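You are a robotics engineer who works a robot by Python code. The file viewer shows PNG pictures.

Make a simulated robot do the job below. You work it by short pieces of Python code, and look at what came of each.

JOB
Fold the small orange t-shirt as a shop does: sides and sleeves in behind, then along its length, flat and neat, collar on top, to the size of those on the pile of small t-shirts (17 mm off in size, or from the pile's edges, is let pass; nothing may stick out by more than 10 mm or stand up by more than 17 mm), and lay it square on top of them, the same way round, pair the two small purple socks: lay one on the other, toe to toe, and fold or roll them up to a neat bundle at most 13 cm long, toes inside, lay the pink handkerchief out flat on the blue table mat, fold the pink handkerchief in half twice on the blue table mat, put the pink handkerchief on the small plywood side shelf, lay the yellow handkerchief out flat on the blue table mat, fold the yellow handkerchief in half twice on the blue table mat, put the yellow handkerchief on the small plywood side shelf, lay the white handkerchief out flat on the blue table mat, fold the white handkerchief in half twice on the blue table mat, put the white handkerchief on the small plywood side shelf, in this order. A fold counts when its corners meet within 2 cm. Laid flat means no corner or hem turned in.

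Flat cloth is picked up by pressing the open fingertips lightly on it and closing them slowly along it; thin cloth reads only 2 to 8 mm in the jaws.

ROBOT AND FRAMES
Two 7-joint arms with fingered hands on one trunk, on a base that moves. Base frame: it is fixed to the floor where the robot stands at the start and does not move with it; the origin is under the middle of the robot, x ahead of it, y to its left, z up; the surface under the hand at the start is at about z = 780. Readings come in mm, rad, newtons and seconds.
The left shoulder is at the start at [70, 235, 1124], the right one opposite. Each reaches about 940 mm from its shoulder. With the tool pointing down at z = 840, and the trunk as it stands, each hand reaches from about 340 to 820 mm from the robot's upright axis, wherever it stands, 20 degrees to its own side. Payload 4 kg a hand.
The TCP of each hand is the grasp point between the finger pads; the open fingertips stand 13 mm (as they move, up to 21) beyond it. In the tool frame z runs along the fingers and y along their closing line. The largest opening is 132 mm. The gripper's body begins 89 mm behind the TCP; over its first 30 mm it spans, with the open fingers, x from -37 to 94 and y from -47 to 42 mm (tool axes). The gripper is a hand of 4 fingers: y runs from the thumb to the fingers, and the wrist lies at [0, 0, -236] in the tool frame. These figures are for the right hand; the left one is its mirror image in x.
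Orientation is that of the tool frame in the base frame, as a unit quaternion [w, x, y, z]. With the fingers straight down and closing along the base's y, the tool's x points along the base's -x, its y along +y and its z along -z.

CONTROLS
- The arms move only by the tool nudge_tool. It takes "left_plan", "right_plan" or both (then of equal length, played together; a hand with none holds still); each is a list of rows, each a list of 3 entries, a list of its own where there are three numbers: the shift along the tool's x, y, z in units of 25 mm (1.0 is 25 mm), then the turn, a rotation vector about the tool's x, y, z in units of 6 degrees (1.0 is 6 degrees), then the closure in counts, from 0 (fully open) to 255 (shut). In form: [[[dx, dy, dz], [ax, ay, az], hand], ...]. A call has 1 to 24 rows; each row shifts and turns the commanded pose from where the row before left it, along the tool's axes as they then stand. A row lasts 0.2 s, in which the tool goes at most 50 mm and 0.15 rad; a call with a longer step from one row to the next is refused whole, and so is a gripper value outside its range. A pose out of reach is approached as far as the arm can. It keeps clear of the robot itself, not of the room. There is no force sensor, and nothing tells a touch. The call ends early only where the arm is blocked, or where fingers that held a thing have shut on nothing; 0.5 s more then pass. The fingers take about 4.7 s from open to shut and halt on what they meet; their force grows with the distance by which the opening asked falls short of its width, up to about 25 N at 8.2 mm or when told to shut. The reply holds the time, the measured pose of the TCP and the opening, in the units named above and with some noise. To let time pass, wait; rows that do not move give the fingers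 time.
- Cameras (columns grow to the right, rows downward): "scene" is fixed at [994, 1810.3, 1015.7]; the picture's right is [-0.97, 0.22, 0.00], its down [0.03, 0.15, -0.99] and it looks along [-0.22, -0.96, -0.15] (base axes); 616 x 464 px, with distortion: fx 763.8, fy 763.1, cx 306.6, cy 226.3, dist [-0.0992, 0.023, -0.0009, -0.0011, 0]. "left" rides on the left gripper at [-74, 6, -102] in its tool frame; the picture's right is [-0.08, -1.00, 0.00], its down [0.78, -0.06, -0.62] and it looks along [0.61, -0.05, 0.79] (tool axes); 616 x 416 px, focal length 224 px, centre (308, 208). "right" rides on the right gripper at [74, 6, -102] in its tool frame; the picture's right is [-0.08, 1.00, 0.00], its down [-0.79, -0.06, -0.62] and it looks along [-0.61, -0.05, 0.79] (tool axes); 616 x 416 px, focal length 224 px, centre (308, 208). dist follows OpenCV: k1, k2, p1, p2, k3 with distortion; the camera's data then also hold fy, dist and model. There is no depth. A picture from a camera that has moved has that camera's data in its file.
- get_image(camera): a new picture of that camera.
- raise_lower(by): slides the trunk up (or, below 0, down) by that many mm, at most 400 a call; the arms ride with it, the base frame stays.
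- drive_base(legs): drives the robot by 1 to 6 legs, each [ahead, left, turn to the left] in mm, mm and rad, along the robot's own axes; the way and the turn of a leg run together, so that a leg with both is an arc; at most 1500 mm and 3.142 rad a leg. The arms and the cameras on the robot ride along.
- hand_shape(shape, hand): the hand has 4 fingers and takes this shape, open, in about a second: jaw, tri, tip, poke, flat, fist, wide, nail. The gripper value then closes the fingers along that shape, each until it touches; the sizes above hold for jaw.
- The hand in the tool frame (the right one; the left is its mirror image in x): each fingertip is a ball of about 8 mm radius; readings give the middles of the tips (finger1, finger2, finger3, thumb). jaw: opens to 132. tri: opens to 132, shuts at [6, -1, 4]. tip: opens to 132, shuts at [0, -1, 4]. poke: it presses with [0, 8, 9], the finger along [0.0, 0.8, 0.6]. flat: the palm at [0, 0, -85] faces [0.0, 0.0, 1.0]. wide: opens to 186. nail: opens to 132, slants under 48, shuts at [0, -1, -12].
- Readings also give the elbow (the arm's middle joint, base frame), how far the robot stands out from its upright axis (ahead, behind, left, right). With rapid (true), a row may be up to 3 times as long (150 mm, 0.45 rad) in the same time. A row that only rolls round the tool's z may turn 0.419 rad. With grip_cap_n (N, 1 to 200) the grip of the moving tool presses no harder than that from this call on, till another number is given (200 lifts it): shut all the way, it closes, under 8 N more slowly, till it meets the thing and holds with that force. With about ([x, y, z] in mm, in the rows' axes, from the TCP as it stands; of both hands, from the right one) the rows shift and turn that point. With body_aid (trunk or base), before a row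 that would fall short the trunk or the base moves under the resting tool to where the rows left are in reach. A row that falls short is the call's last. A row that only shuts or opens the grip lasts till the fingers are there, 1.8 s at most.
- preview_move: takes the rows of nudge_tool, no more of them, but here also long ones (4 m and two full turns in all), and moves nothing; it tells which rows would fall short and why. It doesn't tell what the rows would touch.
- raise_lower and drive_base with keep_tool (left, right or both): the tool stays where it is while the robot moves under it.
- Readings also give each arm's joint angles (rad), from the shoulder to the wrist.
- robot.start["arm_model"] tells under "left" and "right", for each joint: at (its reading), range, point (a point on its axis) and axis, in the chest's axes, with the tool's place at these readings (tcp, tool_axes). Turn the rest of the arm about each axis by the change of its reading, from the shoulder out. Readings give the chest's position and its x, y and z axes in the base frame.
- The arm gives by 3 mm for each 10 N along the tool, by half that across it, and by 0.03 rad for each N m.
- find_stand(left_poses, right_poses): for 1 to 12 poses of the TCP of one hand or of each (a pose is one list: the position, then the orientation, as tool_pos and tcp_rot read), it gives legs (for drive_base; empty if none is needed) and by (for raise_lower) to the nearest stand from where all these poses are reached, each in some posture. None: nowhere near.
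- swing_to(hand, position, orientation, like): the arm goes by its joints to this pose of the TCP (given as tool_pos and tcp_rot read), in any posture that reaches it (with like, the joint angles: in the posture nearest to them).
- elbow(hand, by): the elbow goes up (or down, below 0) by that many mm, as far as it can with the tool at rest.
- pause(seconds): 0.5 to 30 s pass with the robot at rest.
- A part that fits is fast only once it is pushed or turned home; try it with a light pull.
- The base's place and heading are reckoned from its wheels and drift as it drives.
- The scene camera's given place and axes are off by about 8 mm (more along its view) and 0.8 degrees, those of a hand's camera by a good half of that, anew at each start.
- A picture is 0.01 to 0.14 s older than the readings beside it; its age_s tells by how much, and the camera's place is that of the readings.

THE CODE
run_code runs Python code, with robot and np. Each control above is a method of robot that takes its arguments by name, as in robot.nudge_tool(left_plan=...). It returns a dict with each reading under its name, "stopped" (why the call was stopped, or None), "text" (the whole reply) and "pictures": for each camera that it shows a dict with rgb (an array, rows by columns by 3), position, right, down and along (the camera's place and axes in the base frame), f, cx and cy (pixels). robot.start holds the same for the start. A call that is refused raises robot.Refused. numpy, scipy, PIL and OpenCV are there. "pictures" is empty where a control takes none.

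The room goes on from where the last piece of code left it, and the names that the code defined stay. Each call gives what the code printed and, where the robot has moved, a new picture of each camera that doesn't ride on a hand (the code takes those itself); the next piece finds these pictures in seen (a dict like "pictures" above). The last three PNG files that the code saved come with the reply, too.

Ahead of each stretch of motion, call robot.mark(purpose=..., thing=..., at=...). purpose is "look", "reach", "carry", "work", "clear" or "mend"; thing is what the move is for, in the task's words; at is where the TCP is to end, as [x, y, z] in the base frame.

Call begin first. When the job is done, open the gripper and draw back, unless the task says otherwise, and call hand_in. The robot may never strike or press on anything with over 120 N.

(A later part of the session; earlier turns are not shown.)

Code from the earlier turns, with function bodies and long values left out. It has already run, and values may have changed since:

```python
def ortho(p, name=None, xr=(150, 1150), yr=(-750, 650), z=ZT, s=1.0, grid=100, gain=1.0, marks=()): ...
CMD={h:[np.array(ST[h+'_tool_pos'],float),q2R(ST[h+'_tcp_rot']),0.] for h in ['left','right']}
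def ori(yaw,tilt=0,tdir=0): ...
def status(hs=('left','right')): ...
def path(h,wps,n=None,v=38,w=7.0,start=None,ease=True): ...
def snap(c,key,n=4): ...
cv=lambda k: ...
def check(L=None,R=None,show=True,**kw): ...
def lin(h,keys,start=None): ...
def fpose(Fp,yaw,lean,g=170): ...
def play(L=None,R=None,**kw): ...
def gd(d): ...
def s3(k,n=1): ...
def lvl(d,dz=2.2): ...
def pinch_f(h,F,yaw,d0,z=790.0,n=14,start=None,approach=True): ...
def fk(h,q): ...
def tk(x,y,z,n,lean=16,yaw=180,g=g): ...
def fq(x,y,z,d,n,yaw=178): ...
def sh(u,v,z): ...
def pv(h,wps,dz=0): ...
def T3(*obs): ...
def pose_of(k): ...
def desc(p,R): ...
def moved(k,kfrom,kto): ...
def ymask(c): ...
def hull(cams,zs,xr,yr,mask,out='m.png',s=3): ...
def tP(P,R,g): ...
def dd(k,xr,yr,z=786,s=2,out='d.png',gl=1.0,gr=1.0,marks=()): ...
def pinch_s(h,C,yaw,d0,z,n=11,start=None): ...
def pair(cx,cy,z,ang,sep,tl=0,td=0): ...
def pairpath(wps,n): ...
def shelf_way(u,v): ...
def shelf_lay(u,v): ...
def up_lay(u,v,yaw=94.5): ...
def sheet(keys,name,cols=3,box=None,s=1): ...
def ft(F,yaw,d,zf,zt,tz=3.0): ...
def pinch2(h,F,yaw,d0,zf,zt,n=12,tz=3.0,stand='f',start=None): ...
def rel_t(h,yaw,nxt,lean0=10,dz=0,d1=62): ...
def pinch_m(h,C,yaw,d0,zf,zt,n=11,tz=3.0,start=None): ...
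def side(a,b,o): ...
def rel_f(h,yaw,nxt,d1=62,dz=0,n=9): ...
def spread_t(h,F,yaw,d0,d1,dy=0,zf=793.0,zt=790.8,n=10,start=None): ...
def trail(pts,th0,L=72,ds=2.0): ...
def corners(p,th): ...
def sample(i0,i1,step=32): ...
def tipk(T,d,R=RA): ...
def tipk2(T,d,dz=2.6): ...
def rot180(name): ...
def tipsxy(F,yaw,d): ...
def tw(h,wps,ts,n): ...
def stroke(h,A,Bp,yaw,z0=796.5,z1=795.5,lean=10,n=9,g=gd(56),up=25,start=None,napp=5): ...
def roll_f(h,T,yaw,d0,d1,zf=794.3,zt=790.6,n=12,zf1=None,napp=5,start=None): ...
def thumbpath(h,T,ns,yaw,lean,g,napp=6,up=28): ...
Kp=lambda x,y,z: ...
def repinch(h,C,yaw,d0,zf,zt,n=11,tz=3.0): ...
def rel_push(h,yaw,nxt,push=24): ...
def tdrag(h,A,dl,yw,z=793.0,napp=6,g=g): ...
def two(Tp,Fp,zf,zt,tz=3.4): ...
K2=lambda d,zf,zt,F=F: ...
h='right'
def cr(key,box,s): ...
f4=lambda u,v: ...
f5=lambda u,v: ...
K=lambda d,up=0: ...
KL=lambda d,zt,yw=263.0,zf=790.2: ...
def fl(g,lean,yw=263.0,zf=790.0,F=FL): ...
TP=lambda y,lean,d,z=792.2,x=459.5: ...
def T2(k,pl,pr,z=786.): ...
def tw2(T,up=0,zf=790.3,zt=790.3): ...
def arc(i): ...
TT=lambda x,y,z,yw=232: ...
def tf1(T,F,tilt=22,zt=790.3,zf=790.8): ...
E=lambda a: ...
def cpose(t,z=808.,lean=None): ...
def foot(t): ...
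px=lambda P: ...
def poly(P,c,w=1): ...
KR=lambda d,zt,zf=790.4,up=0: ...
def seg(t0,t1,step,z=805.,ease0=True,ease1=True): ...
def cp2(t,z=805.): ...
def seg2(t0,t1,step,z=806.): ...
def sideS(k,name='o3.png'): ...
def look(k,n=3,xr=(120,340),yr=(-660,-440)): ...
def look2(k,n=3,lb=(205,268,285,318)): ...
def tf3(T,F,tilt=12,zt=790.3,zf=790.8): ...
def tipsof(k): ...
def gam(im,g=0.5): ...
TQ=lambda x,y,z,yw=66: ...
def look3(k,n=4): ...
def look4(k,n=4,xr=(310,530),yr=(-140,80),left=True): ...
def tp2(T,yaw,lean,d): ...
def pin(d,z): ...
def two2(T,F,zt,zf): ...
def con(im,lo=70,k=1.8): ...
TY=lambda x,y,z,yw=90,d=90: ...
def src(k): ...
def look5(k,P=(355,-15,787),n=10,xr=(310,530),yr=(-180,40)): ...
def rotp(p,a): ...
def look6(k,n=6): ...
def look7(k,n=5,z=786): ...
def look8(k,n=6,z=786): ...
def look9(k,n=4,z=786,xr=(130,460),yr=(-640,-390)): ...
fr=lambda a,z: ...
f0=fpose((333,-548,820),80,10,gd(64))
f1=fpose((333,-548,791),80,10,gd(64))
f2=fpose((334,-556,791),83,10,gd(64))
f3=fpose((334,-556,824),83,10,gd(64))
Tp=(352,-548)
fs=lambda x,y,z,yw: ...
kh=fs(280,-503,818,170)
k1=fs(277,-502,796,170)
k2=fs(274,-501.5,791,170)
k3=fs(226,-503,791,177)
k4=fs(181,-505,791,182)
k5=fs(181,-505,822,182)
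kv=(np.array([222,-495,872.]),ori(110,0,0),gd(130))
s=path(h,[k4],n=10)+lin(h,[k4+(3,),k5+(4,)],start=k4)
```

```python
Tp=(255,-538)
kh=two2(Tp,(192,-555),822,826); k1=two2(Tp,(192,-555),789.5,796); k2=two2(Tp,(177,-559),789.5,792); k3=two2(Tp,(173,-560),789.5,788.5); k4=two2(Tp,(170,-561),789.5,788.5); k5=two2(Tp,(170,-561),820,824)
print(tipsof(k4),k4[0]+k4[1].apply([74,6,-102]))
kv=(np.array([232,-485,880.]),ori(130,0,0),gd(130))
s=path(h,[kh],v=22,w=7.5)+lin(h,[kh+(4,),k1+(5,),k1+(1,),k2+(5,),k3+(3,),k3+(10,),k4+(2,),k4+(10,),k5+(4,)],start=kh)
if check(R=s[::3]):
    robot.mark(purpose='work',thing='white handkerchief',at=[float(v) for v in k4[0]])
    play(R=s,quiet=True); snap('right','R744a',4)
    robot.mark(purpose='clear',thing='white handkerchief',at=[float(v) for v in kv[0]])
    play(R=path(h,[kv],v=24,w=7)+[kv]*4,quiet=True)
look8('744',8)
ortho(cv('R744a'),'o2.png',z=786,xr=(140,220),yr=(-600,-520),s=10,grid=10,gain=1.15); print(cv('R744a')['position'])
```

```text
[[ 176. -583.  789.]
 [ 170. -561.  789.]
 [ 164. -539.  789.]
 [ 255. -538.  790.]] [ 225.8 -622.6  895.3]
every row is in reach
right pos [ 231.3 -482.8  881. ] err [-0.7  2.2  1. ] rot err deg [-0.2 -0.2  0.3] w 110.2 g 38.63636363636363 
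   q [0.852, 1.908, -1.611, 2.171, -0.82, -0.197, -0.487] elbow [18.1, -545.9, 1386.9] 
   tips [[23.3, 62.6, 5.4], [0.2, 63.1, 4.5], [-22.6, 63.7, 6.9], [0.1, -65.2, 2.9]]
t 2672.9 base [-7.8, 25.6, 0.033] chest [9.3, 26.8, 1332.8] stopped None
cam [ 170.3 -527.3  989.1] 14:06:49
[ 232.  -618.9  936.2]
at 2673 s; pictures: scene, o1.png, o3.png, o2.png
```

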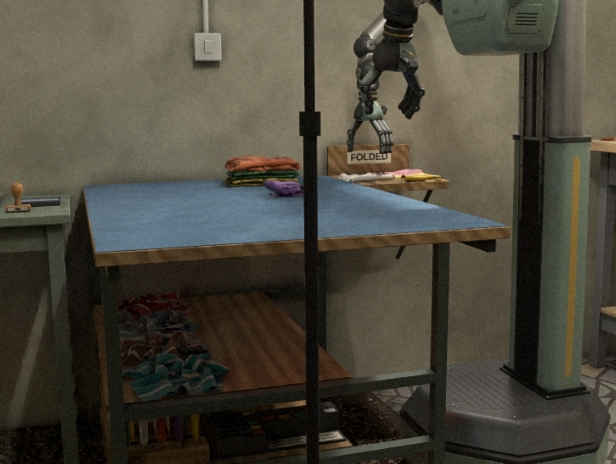

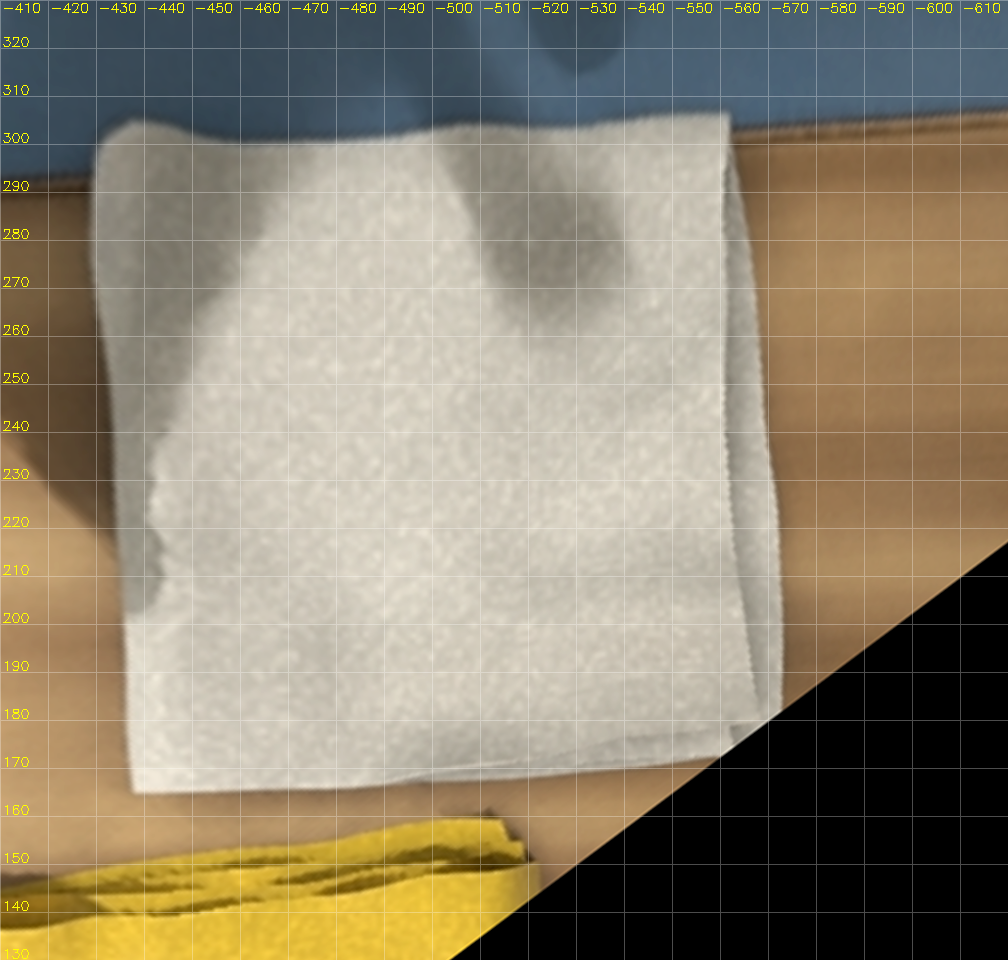

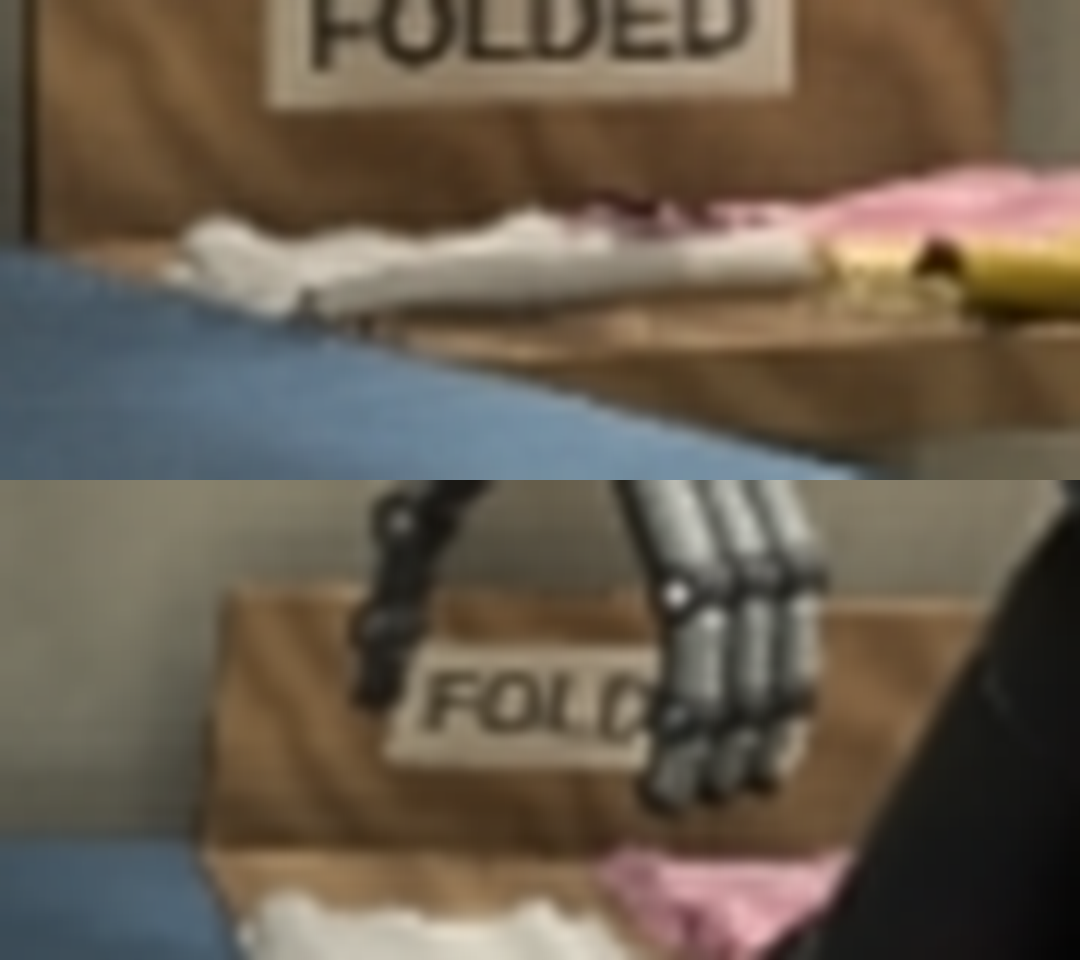

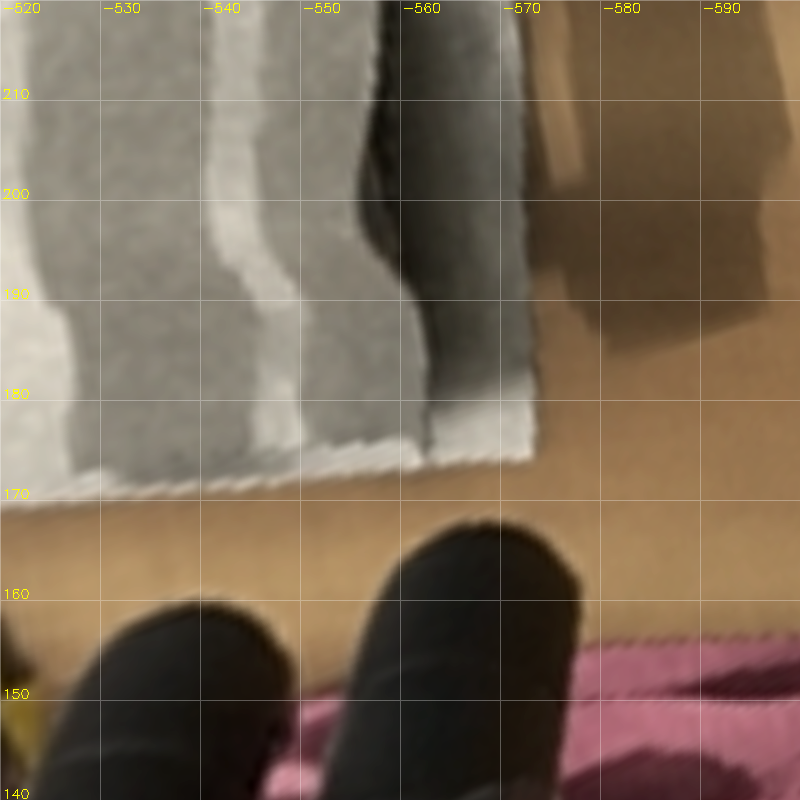

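```python
kh=fs(205,-492,818,183); k1=fs(205,-492,791.3,183); k2=fs(198.3,-492.5,791.3,184.7); k3=fs(198.3,-492.5,826,184.7)
kv=(np.array([228,-500,905.]),ori(100,0,0),gd(130))
s=path(h,[kh],v=22,w=7.5)+lin(h,[kh+(5,),k1+(5,),k1+(1,),k2+(4,),k2+(2,),k3+(4,)],start=kh)
robot.mark(purpose='carry',thing='white handkerchief',at=[float(v) for v in k2[0]])
play(R=s,quiet=True)
robot.mark(purpose='clear',thing='white handkerchief',at=[float(v) for v in kv[0]])
play(R=path(h,[kv],v=26,w=8)+[kv],quiet=True)
look8('745',8)
gam(cr('R745',(0,0,616,416),2),0.9).save('o2.png')
```

```text
right pos [ 227.  -498.5  905.4] err [-1.   1.5  0.4] rot err deg [-0.6  0.2  0.2] w 110.9 g 38.63636363636363 
   q [0.929, 1.974, -1.597, 2.18, -0.909, -0.147, 0.012] elbow [-3.9, -541.1, 1394.2] 
   tips [[22.7, 62.8, 4.8], [-0.1, 62.3, 5.8], [-23.2, 63.3, 7.2], [-0.5, -65.9, 4.0]]
t 2683.0 base [-7.8, 25.6, 0.033] chest [9.0, 27.0, 1331.9] stopped None
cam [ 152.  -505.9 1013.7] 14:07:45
at 2683 s; pictures: scene, o1.png, o3.png, o2.png
```

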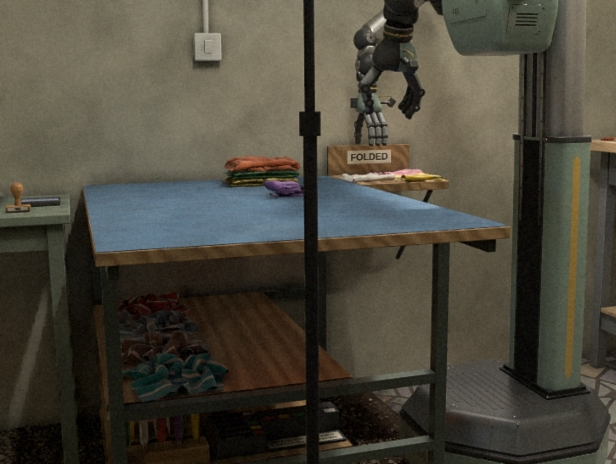

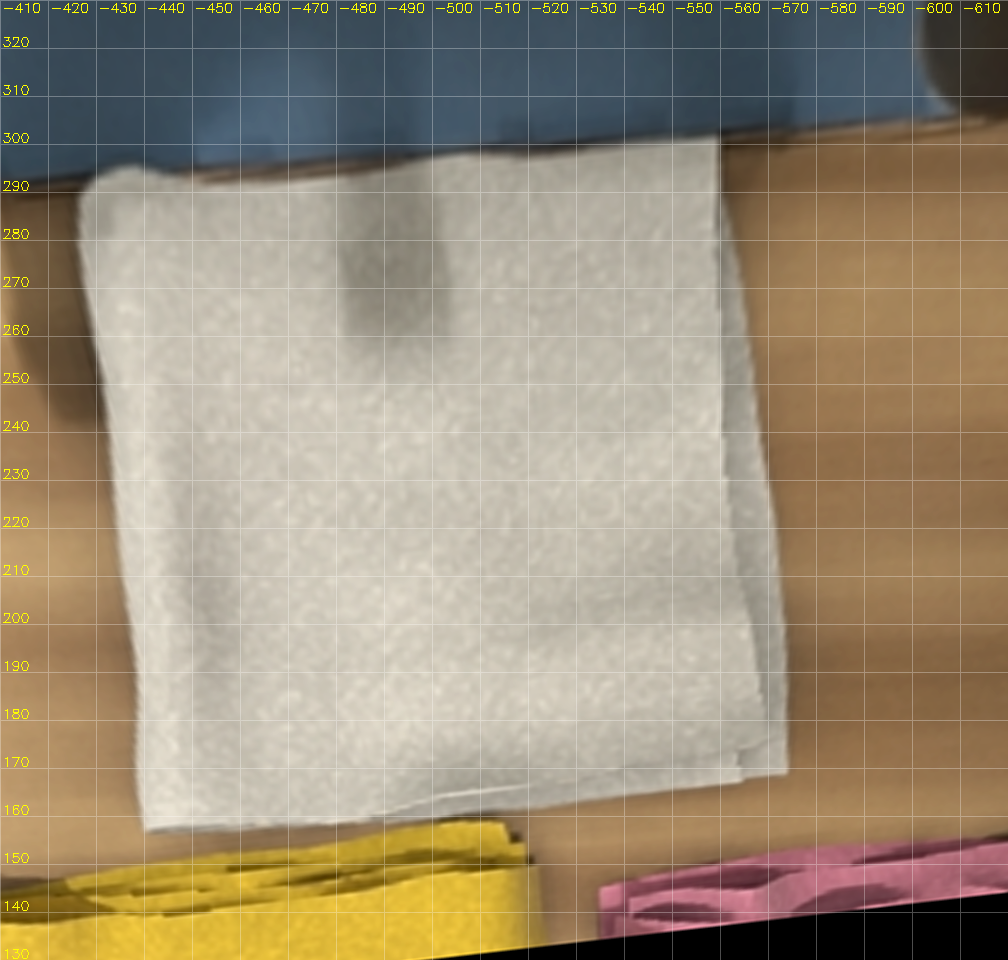

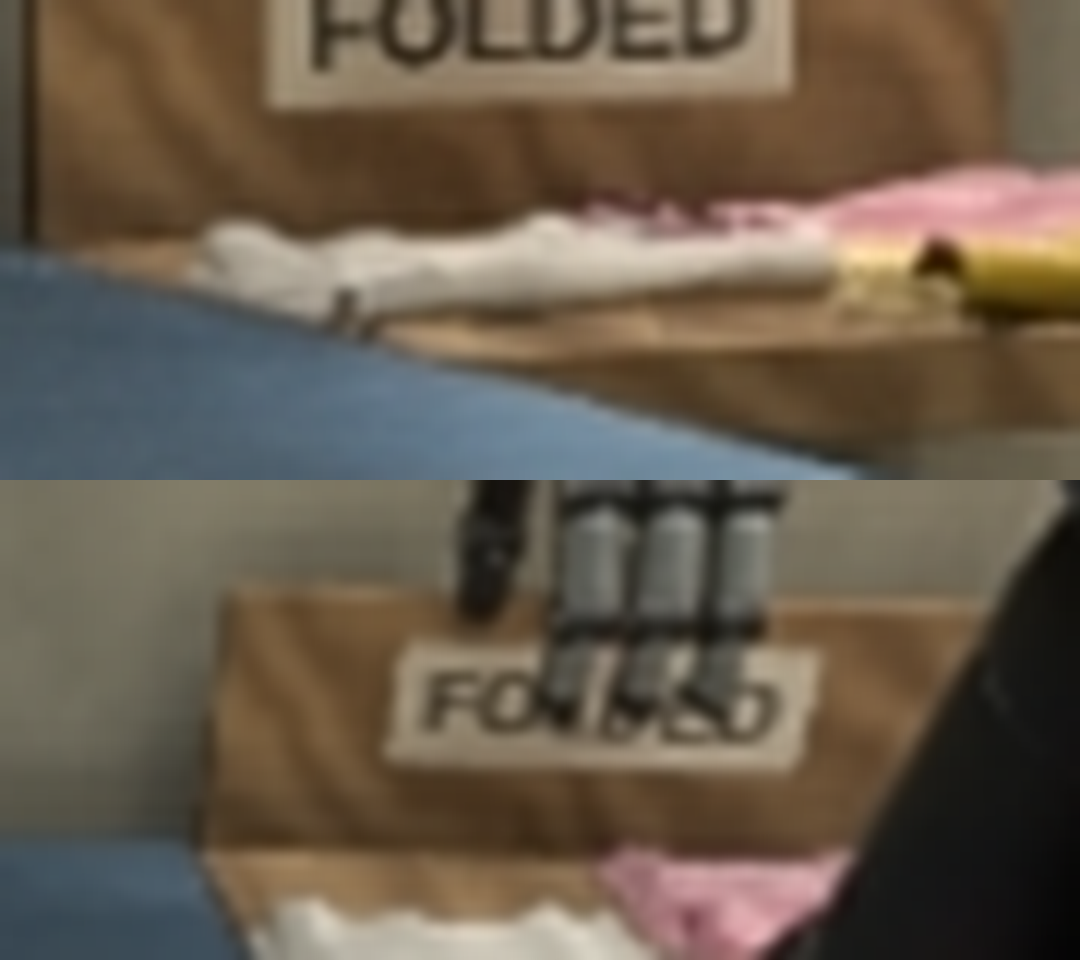

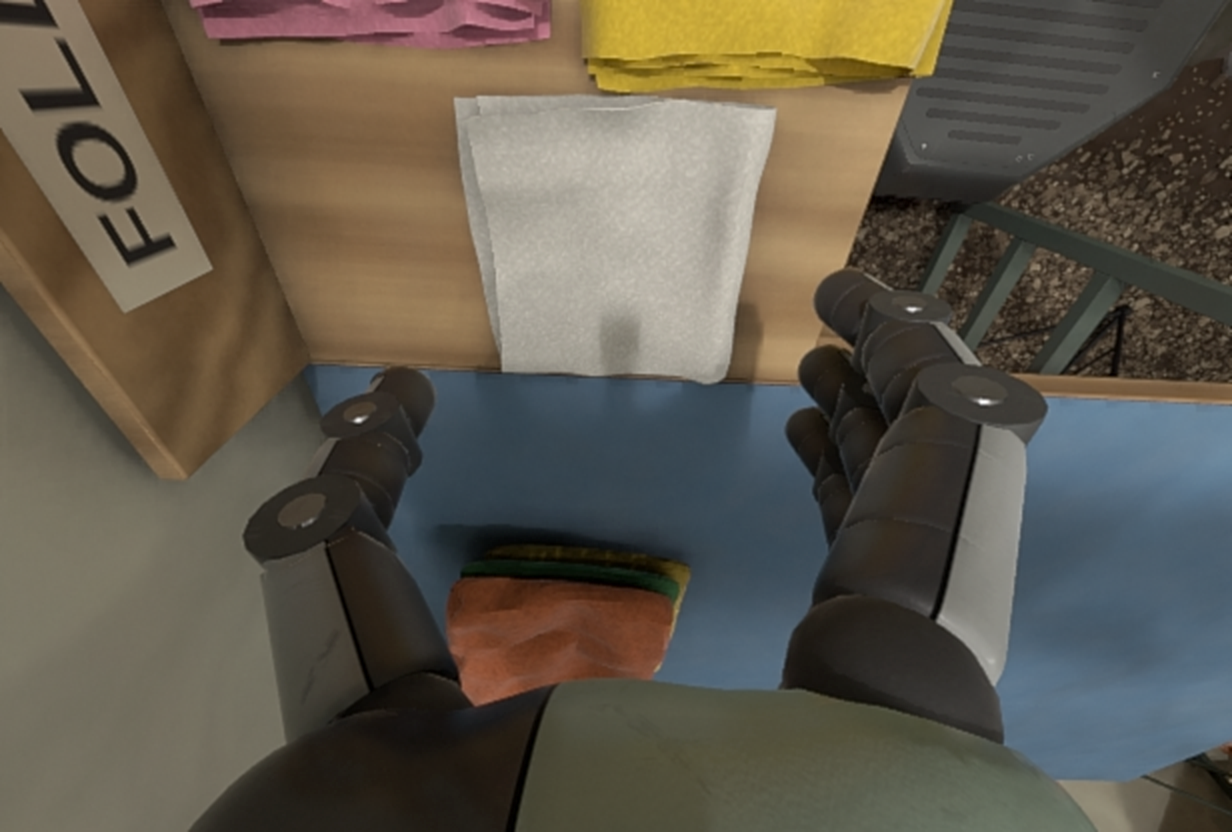

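```python
g=(np.array([330,-380,1005.]),ori(92,0,0),0)
s=path(h,[(np.array([255,-470,965.]),ori(97,0,0),0),g],v=32)
sl=[(CMD['left'][0],CMD['left'][1],0)]*len(s)
if check(R=s):
    robot.mark(purpose='clear',thing='white handkerchief',at=[float(v) for v in g[0]])
    play(L=sl,R=s,quiet=True)
status(); s3('746',8)
gam(cr('R746',(0,0,616,416),2),0.85).save('o1.png'); cr('S746',(210,130,460,210),5).save('o2.png'); gam(cr('L746',(180,200,420,310),5),1.0).rotate(180).save('o3.png')
```

```text
every row is in reach
left pos [ 439.1  292.8 1013.7] err [-0.2  0.9  0.4] rot err deg [0. 0. 0.] w 131.9 g 0 
   q [1.99, 1.159, -2.155, 2.089, -1.012, 0.279, -0.67] elbow [201.0, 578.0, 1381.0] 
   tips [[-22.8, 74.7, 4.8], [-0.4, 74.0, 5.2], [23.4, 74.0, 5.3], [-0.1, -76.1, 3.9]]
right pos [ 328.9 -376.  1004.1] err [-1.1  4.  -0.9] rot err deg [-0.5  0.1  0.4] w 131.9 g 0 
   q [0.23, 1.737, -0.379, 2.391, -1.353, -0.007, 0.764] elbow [100.9, -549.9, 1382.0] 
   tips [[23.4, 73.9, 5.3], [-0.5, 74.3, 5.3], [-23.3, 73.5, 5.2], [0.0, -76.2, 4.2]]
t 2686.0 base [-7.7, 25.6, 0.033] chest [10.4, 27.2, 1331.4] stopped None
at 2686 s; pictures: scene, o1.png, o2.png, o3.png
```

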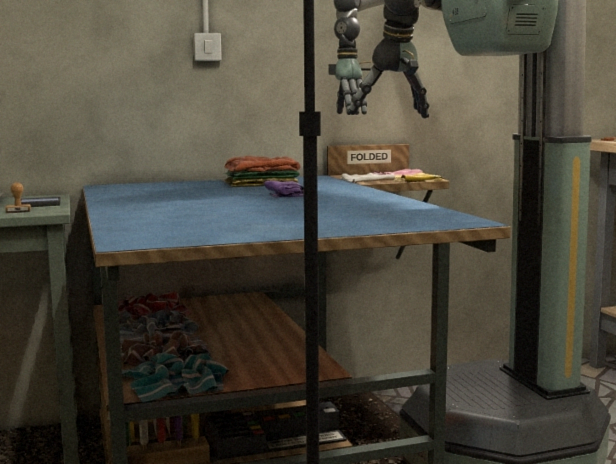

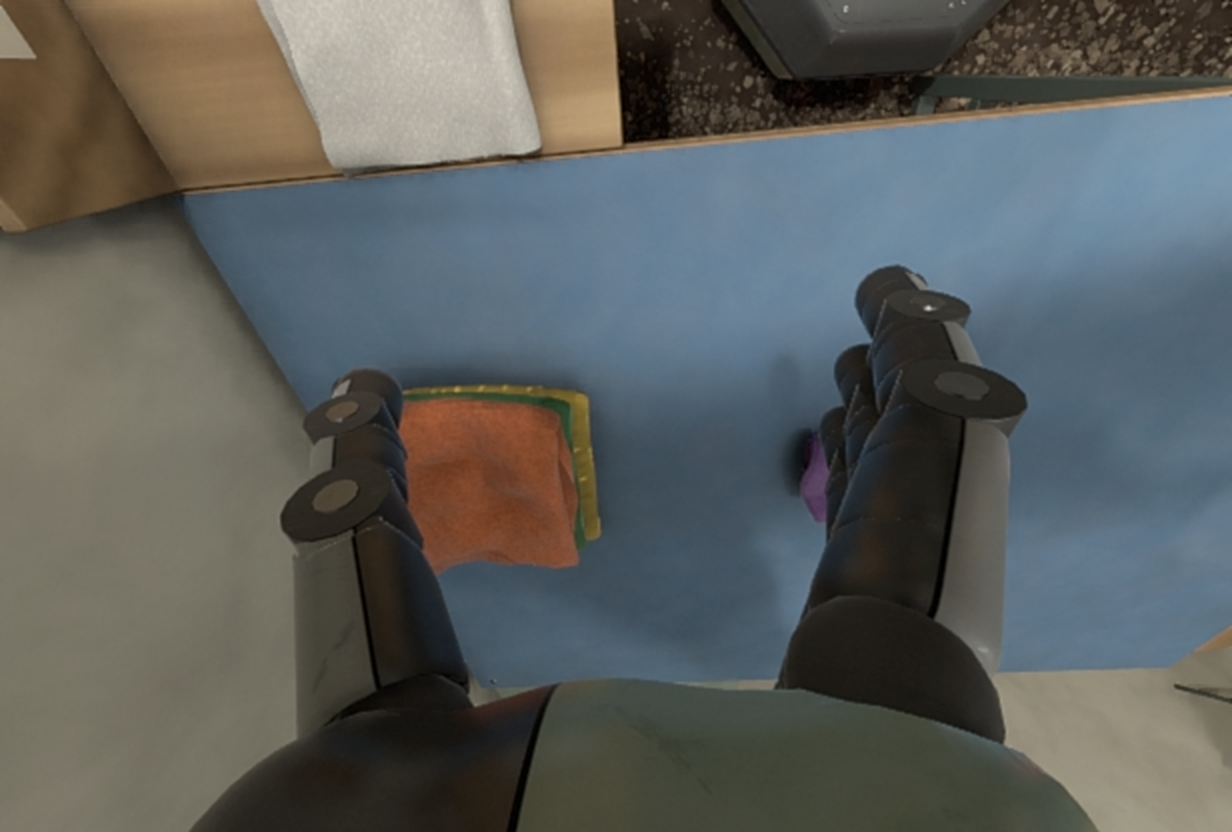

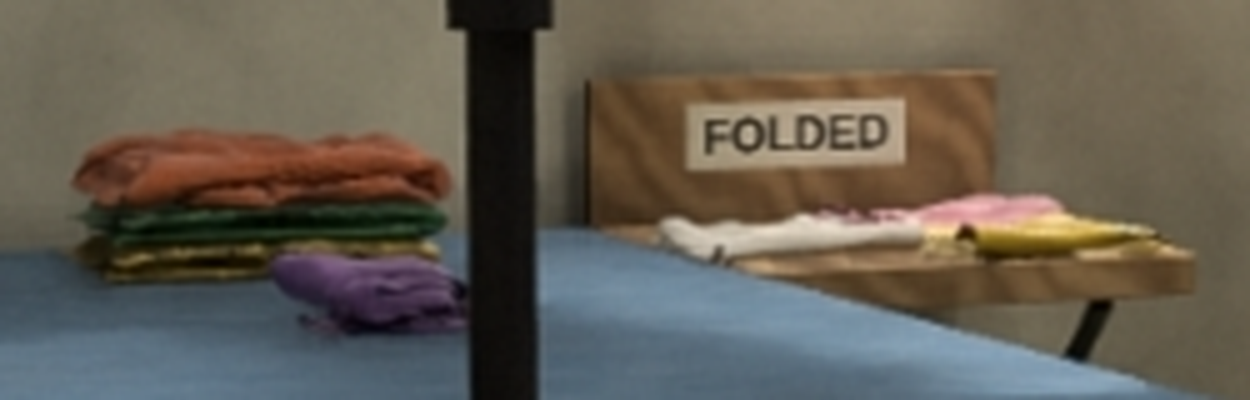

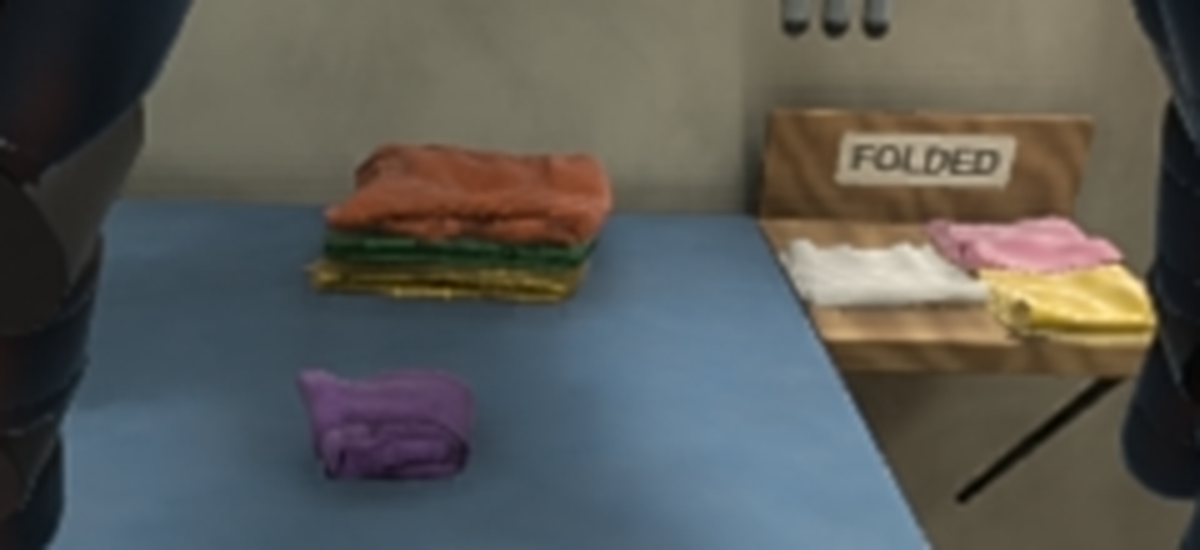

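Request:
hand_in()

```text
Handed in.
```

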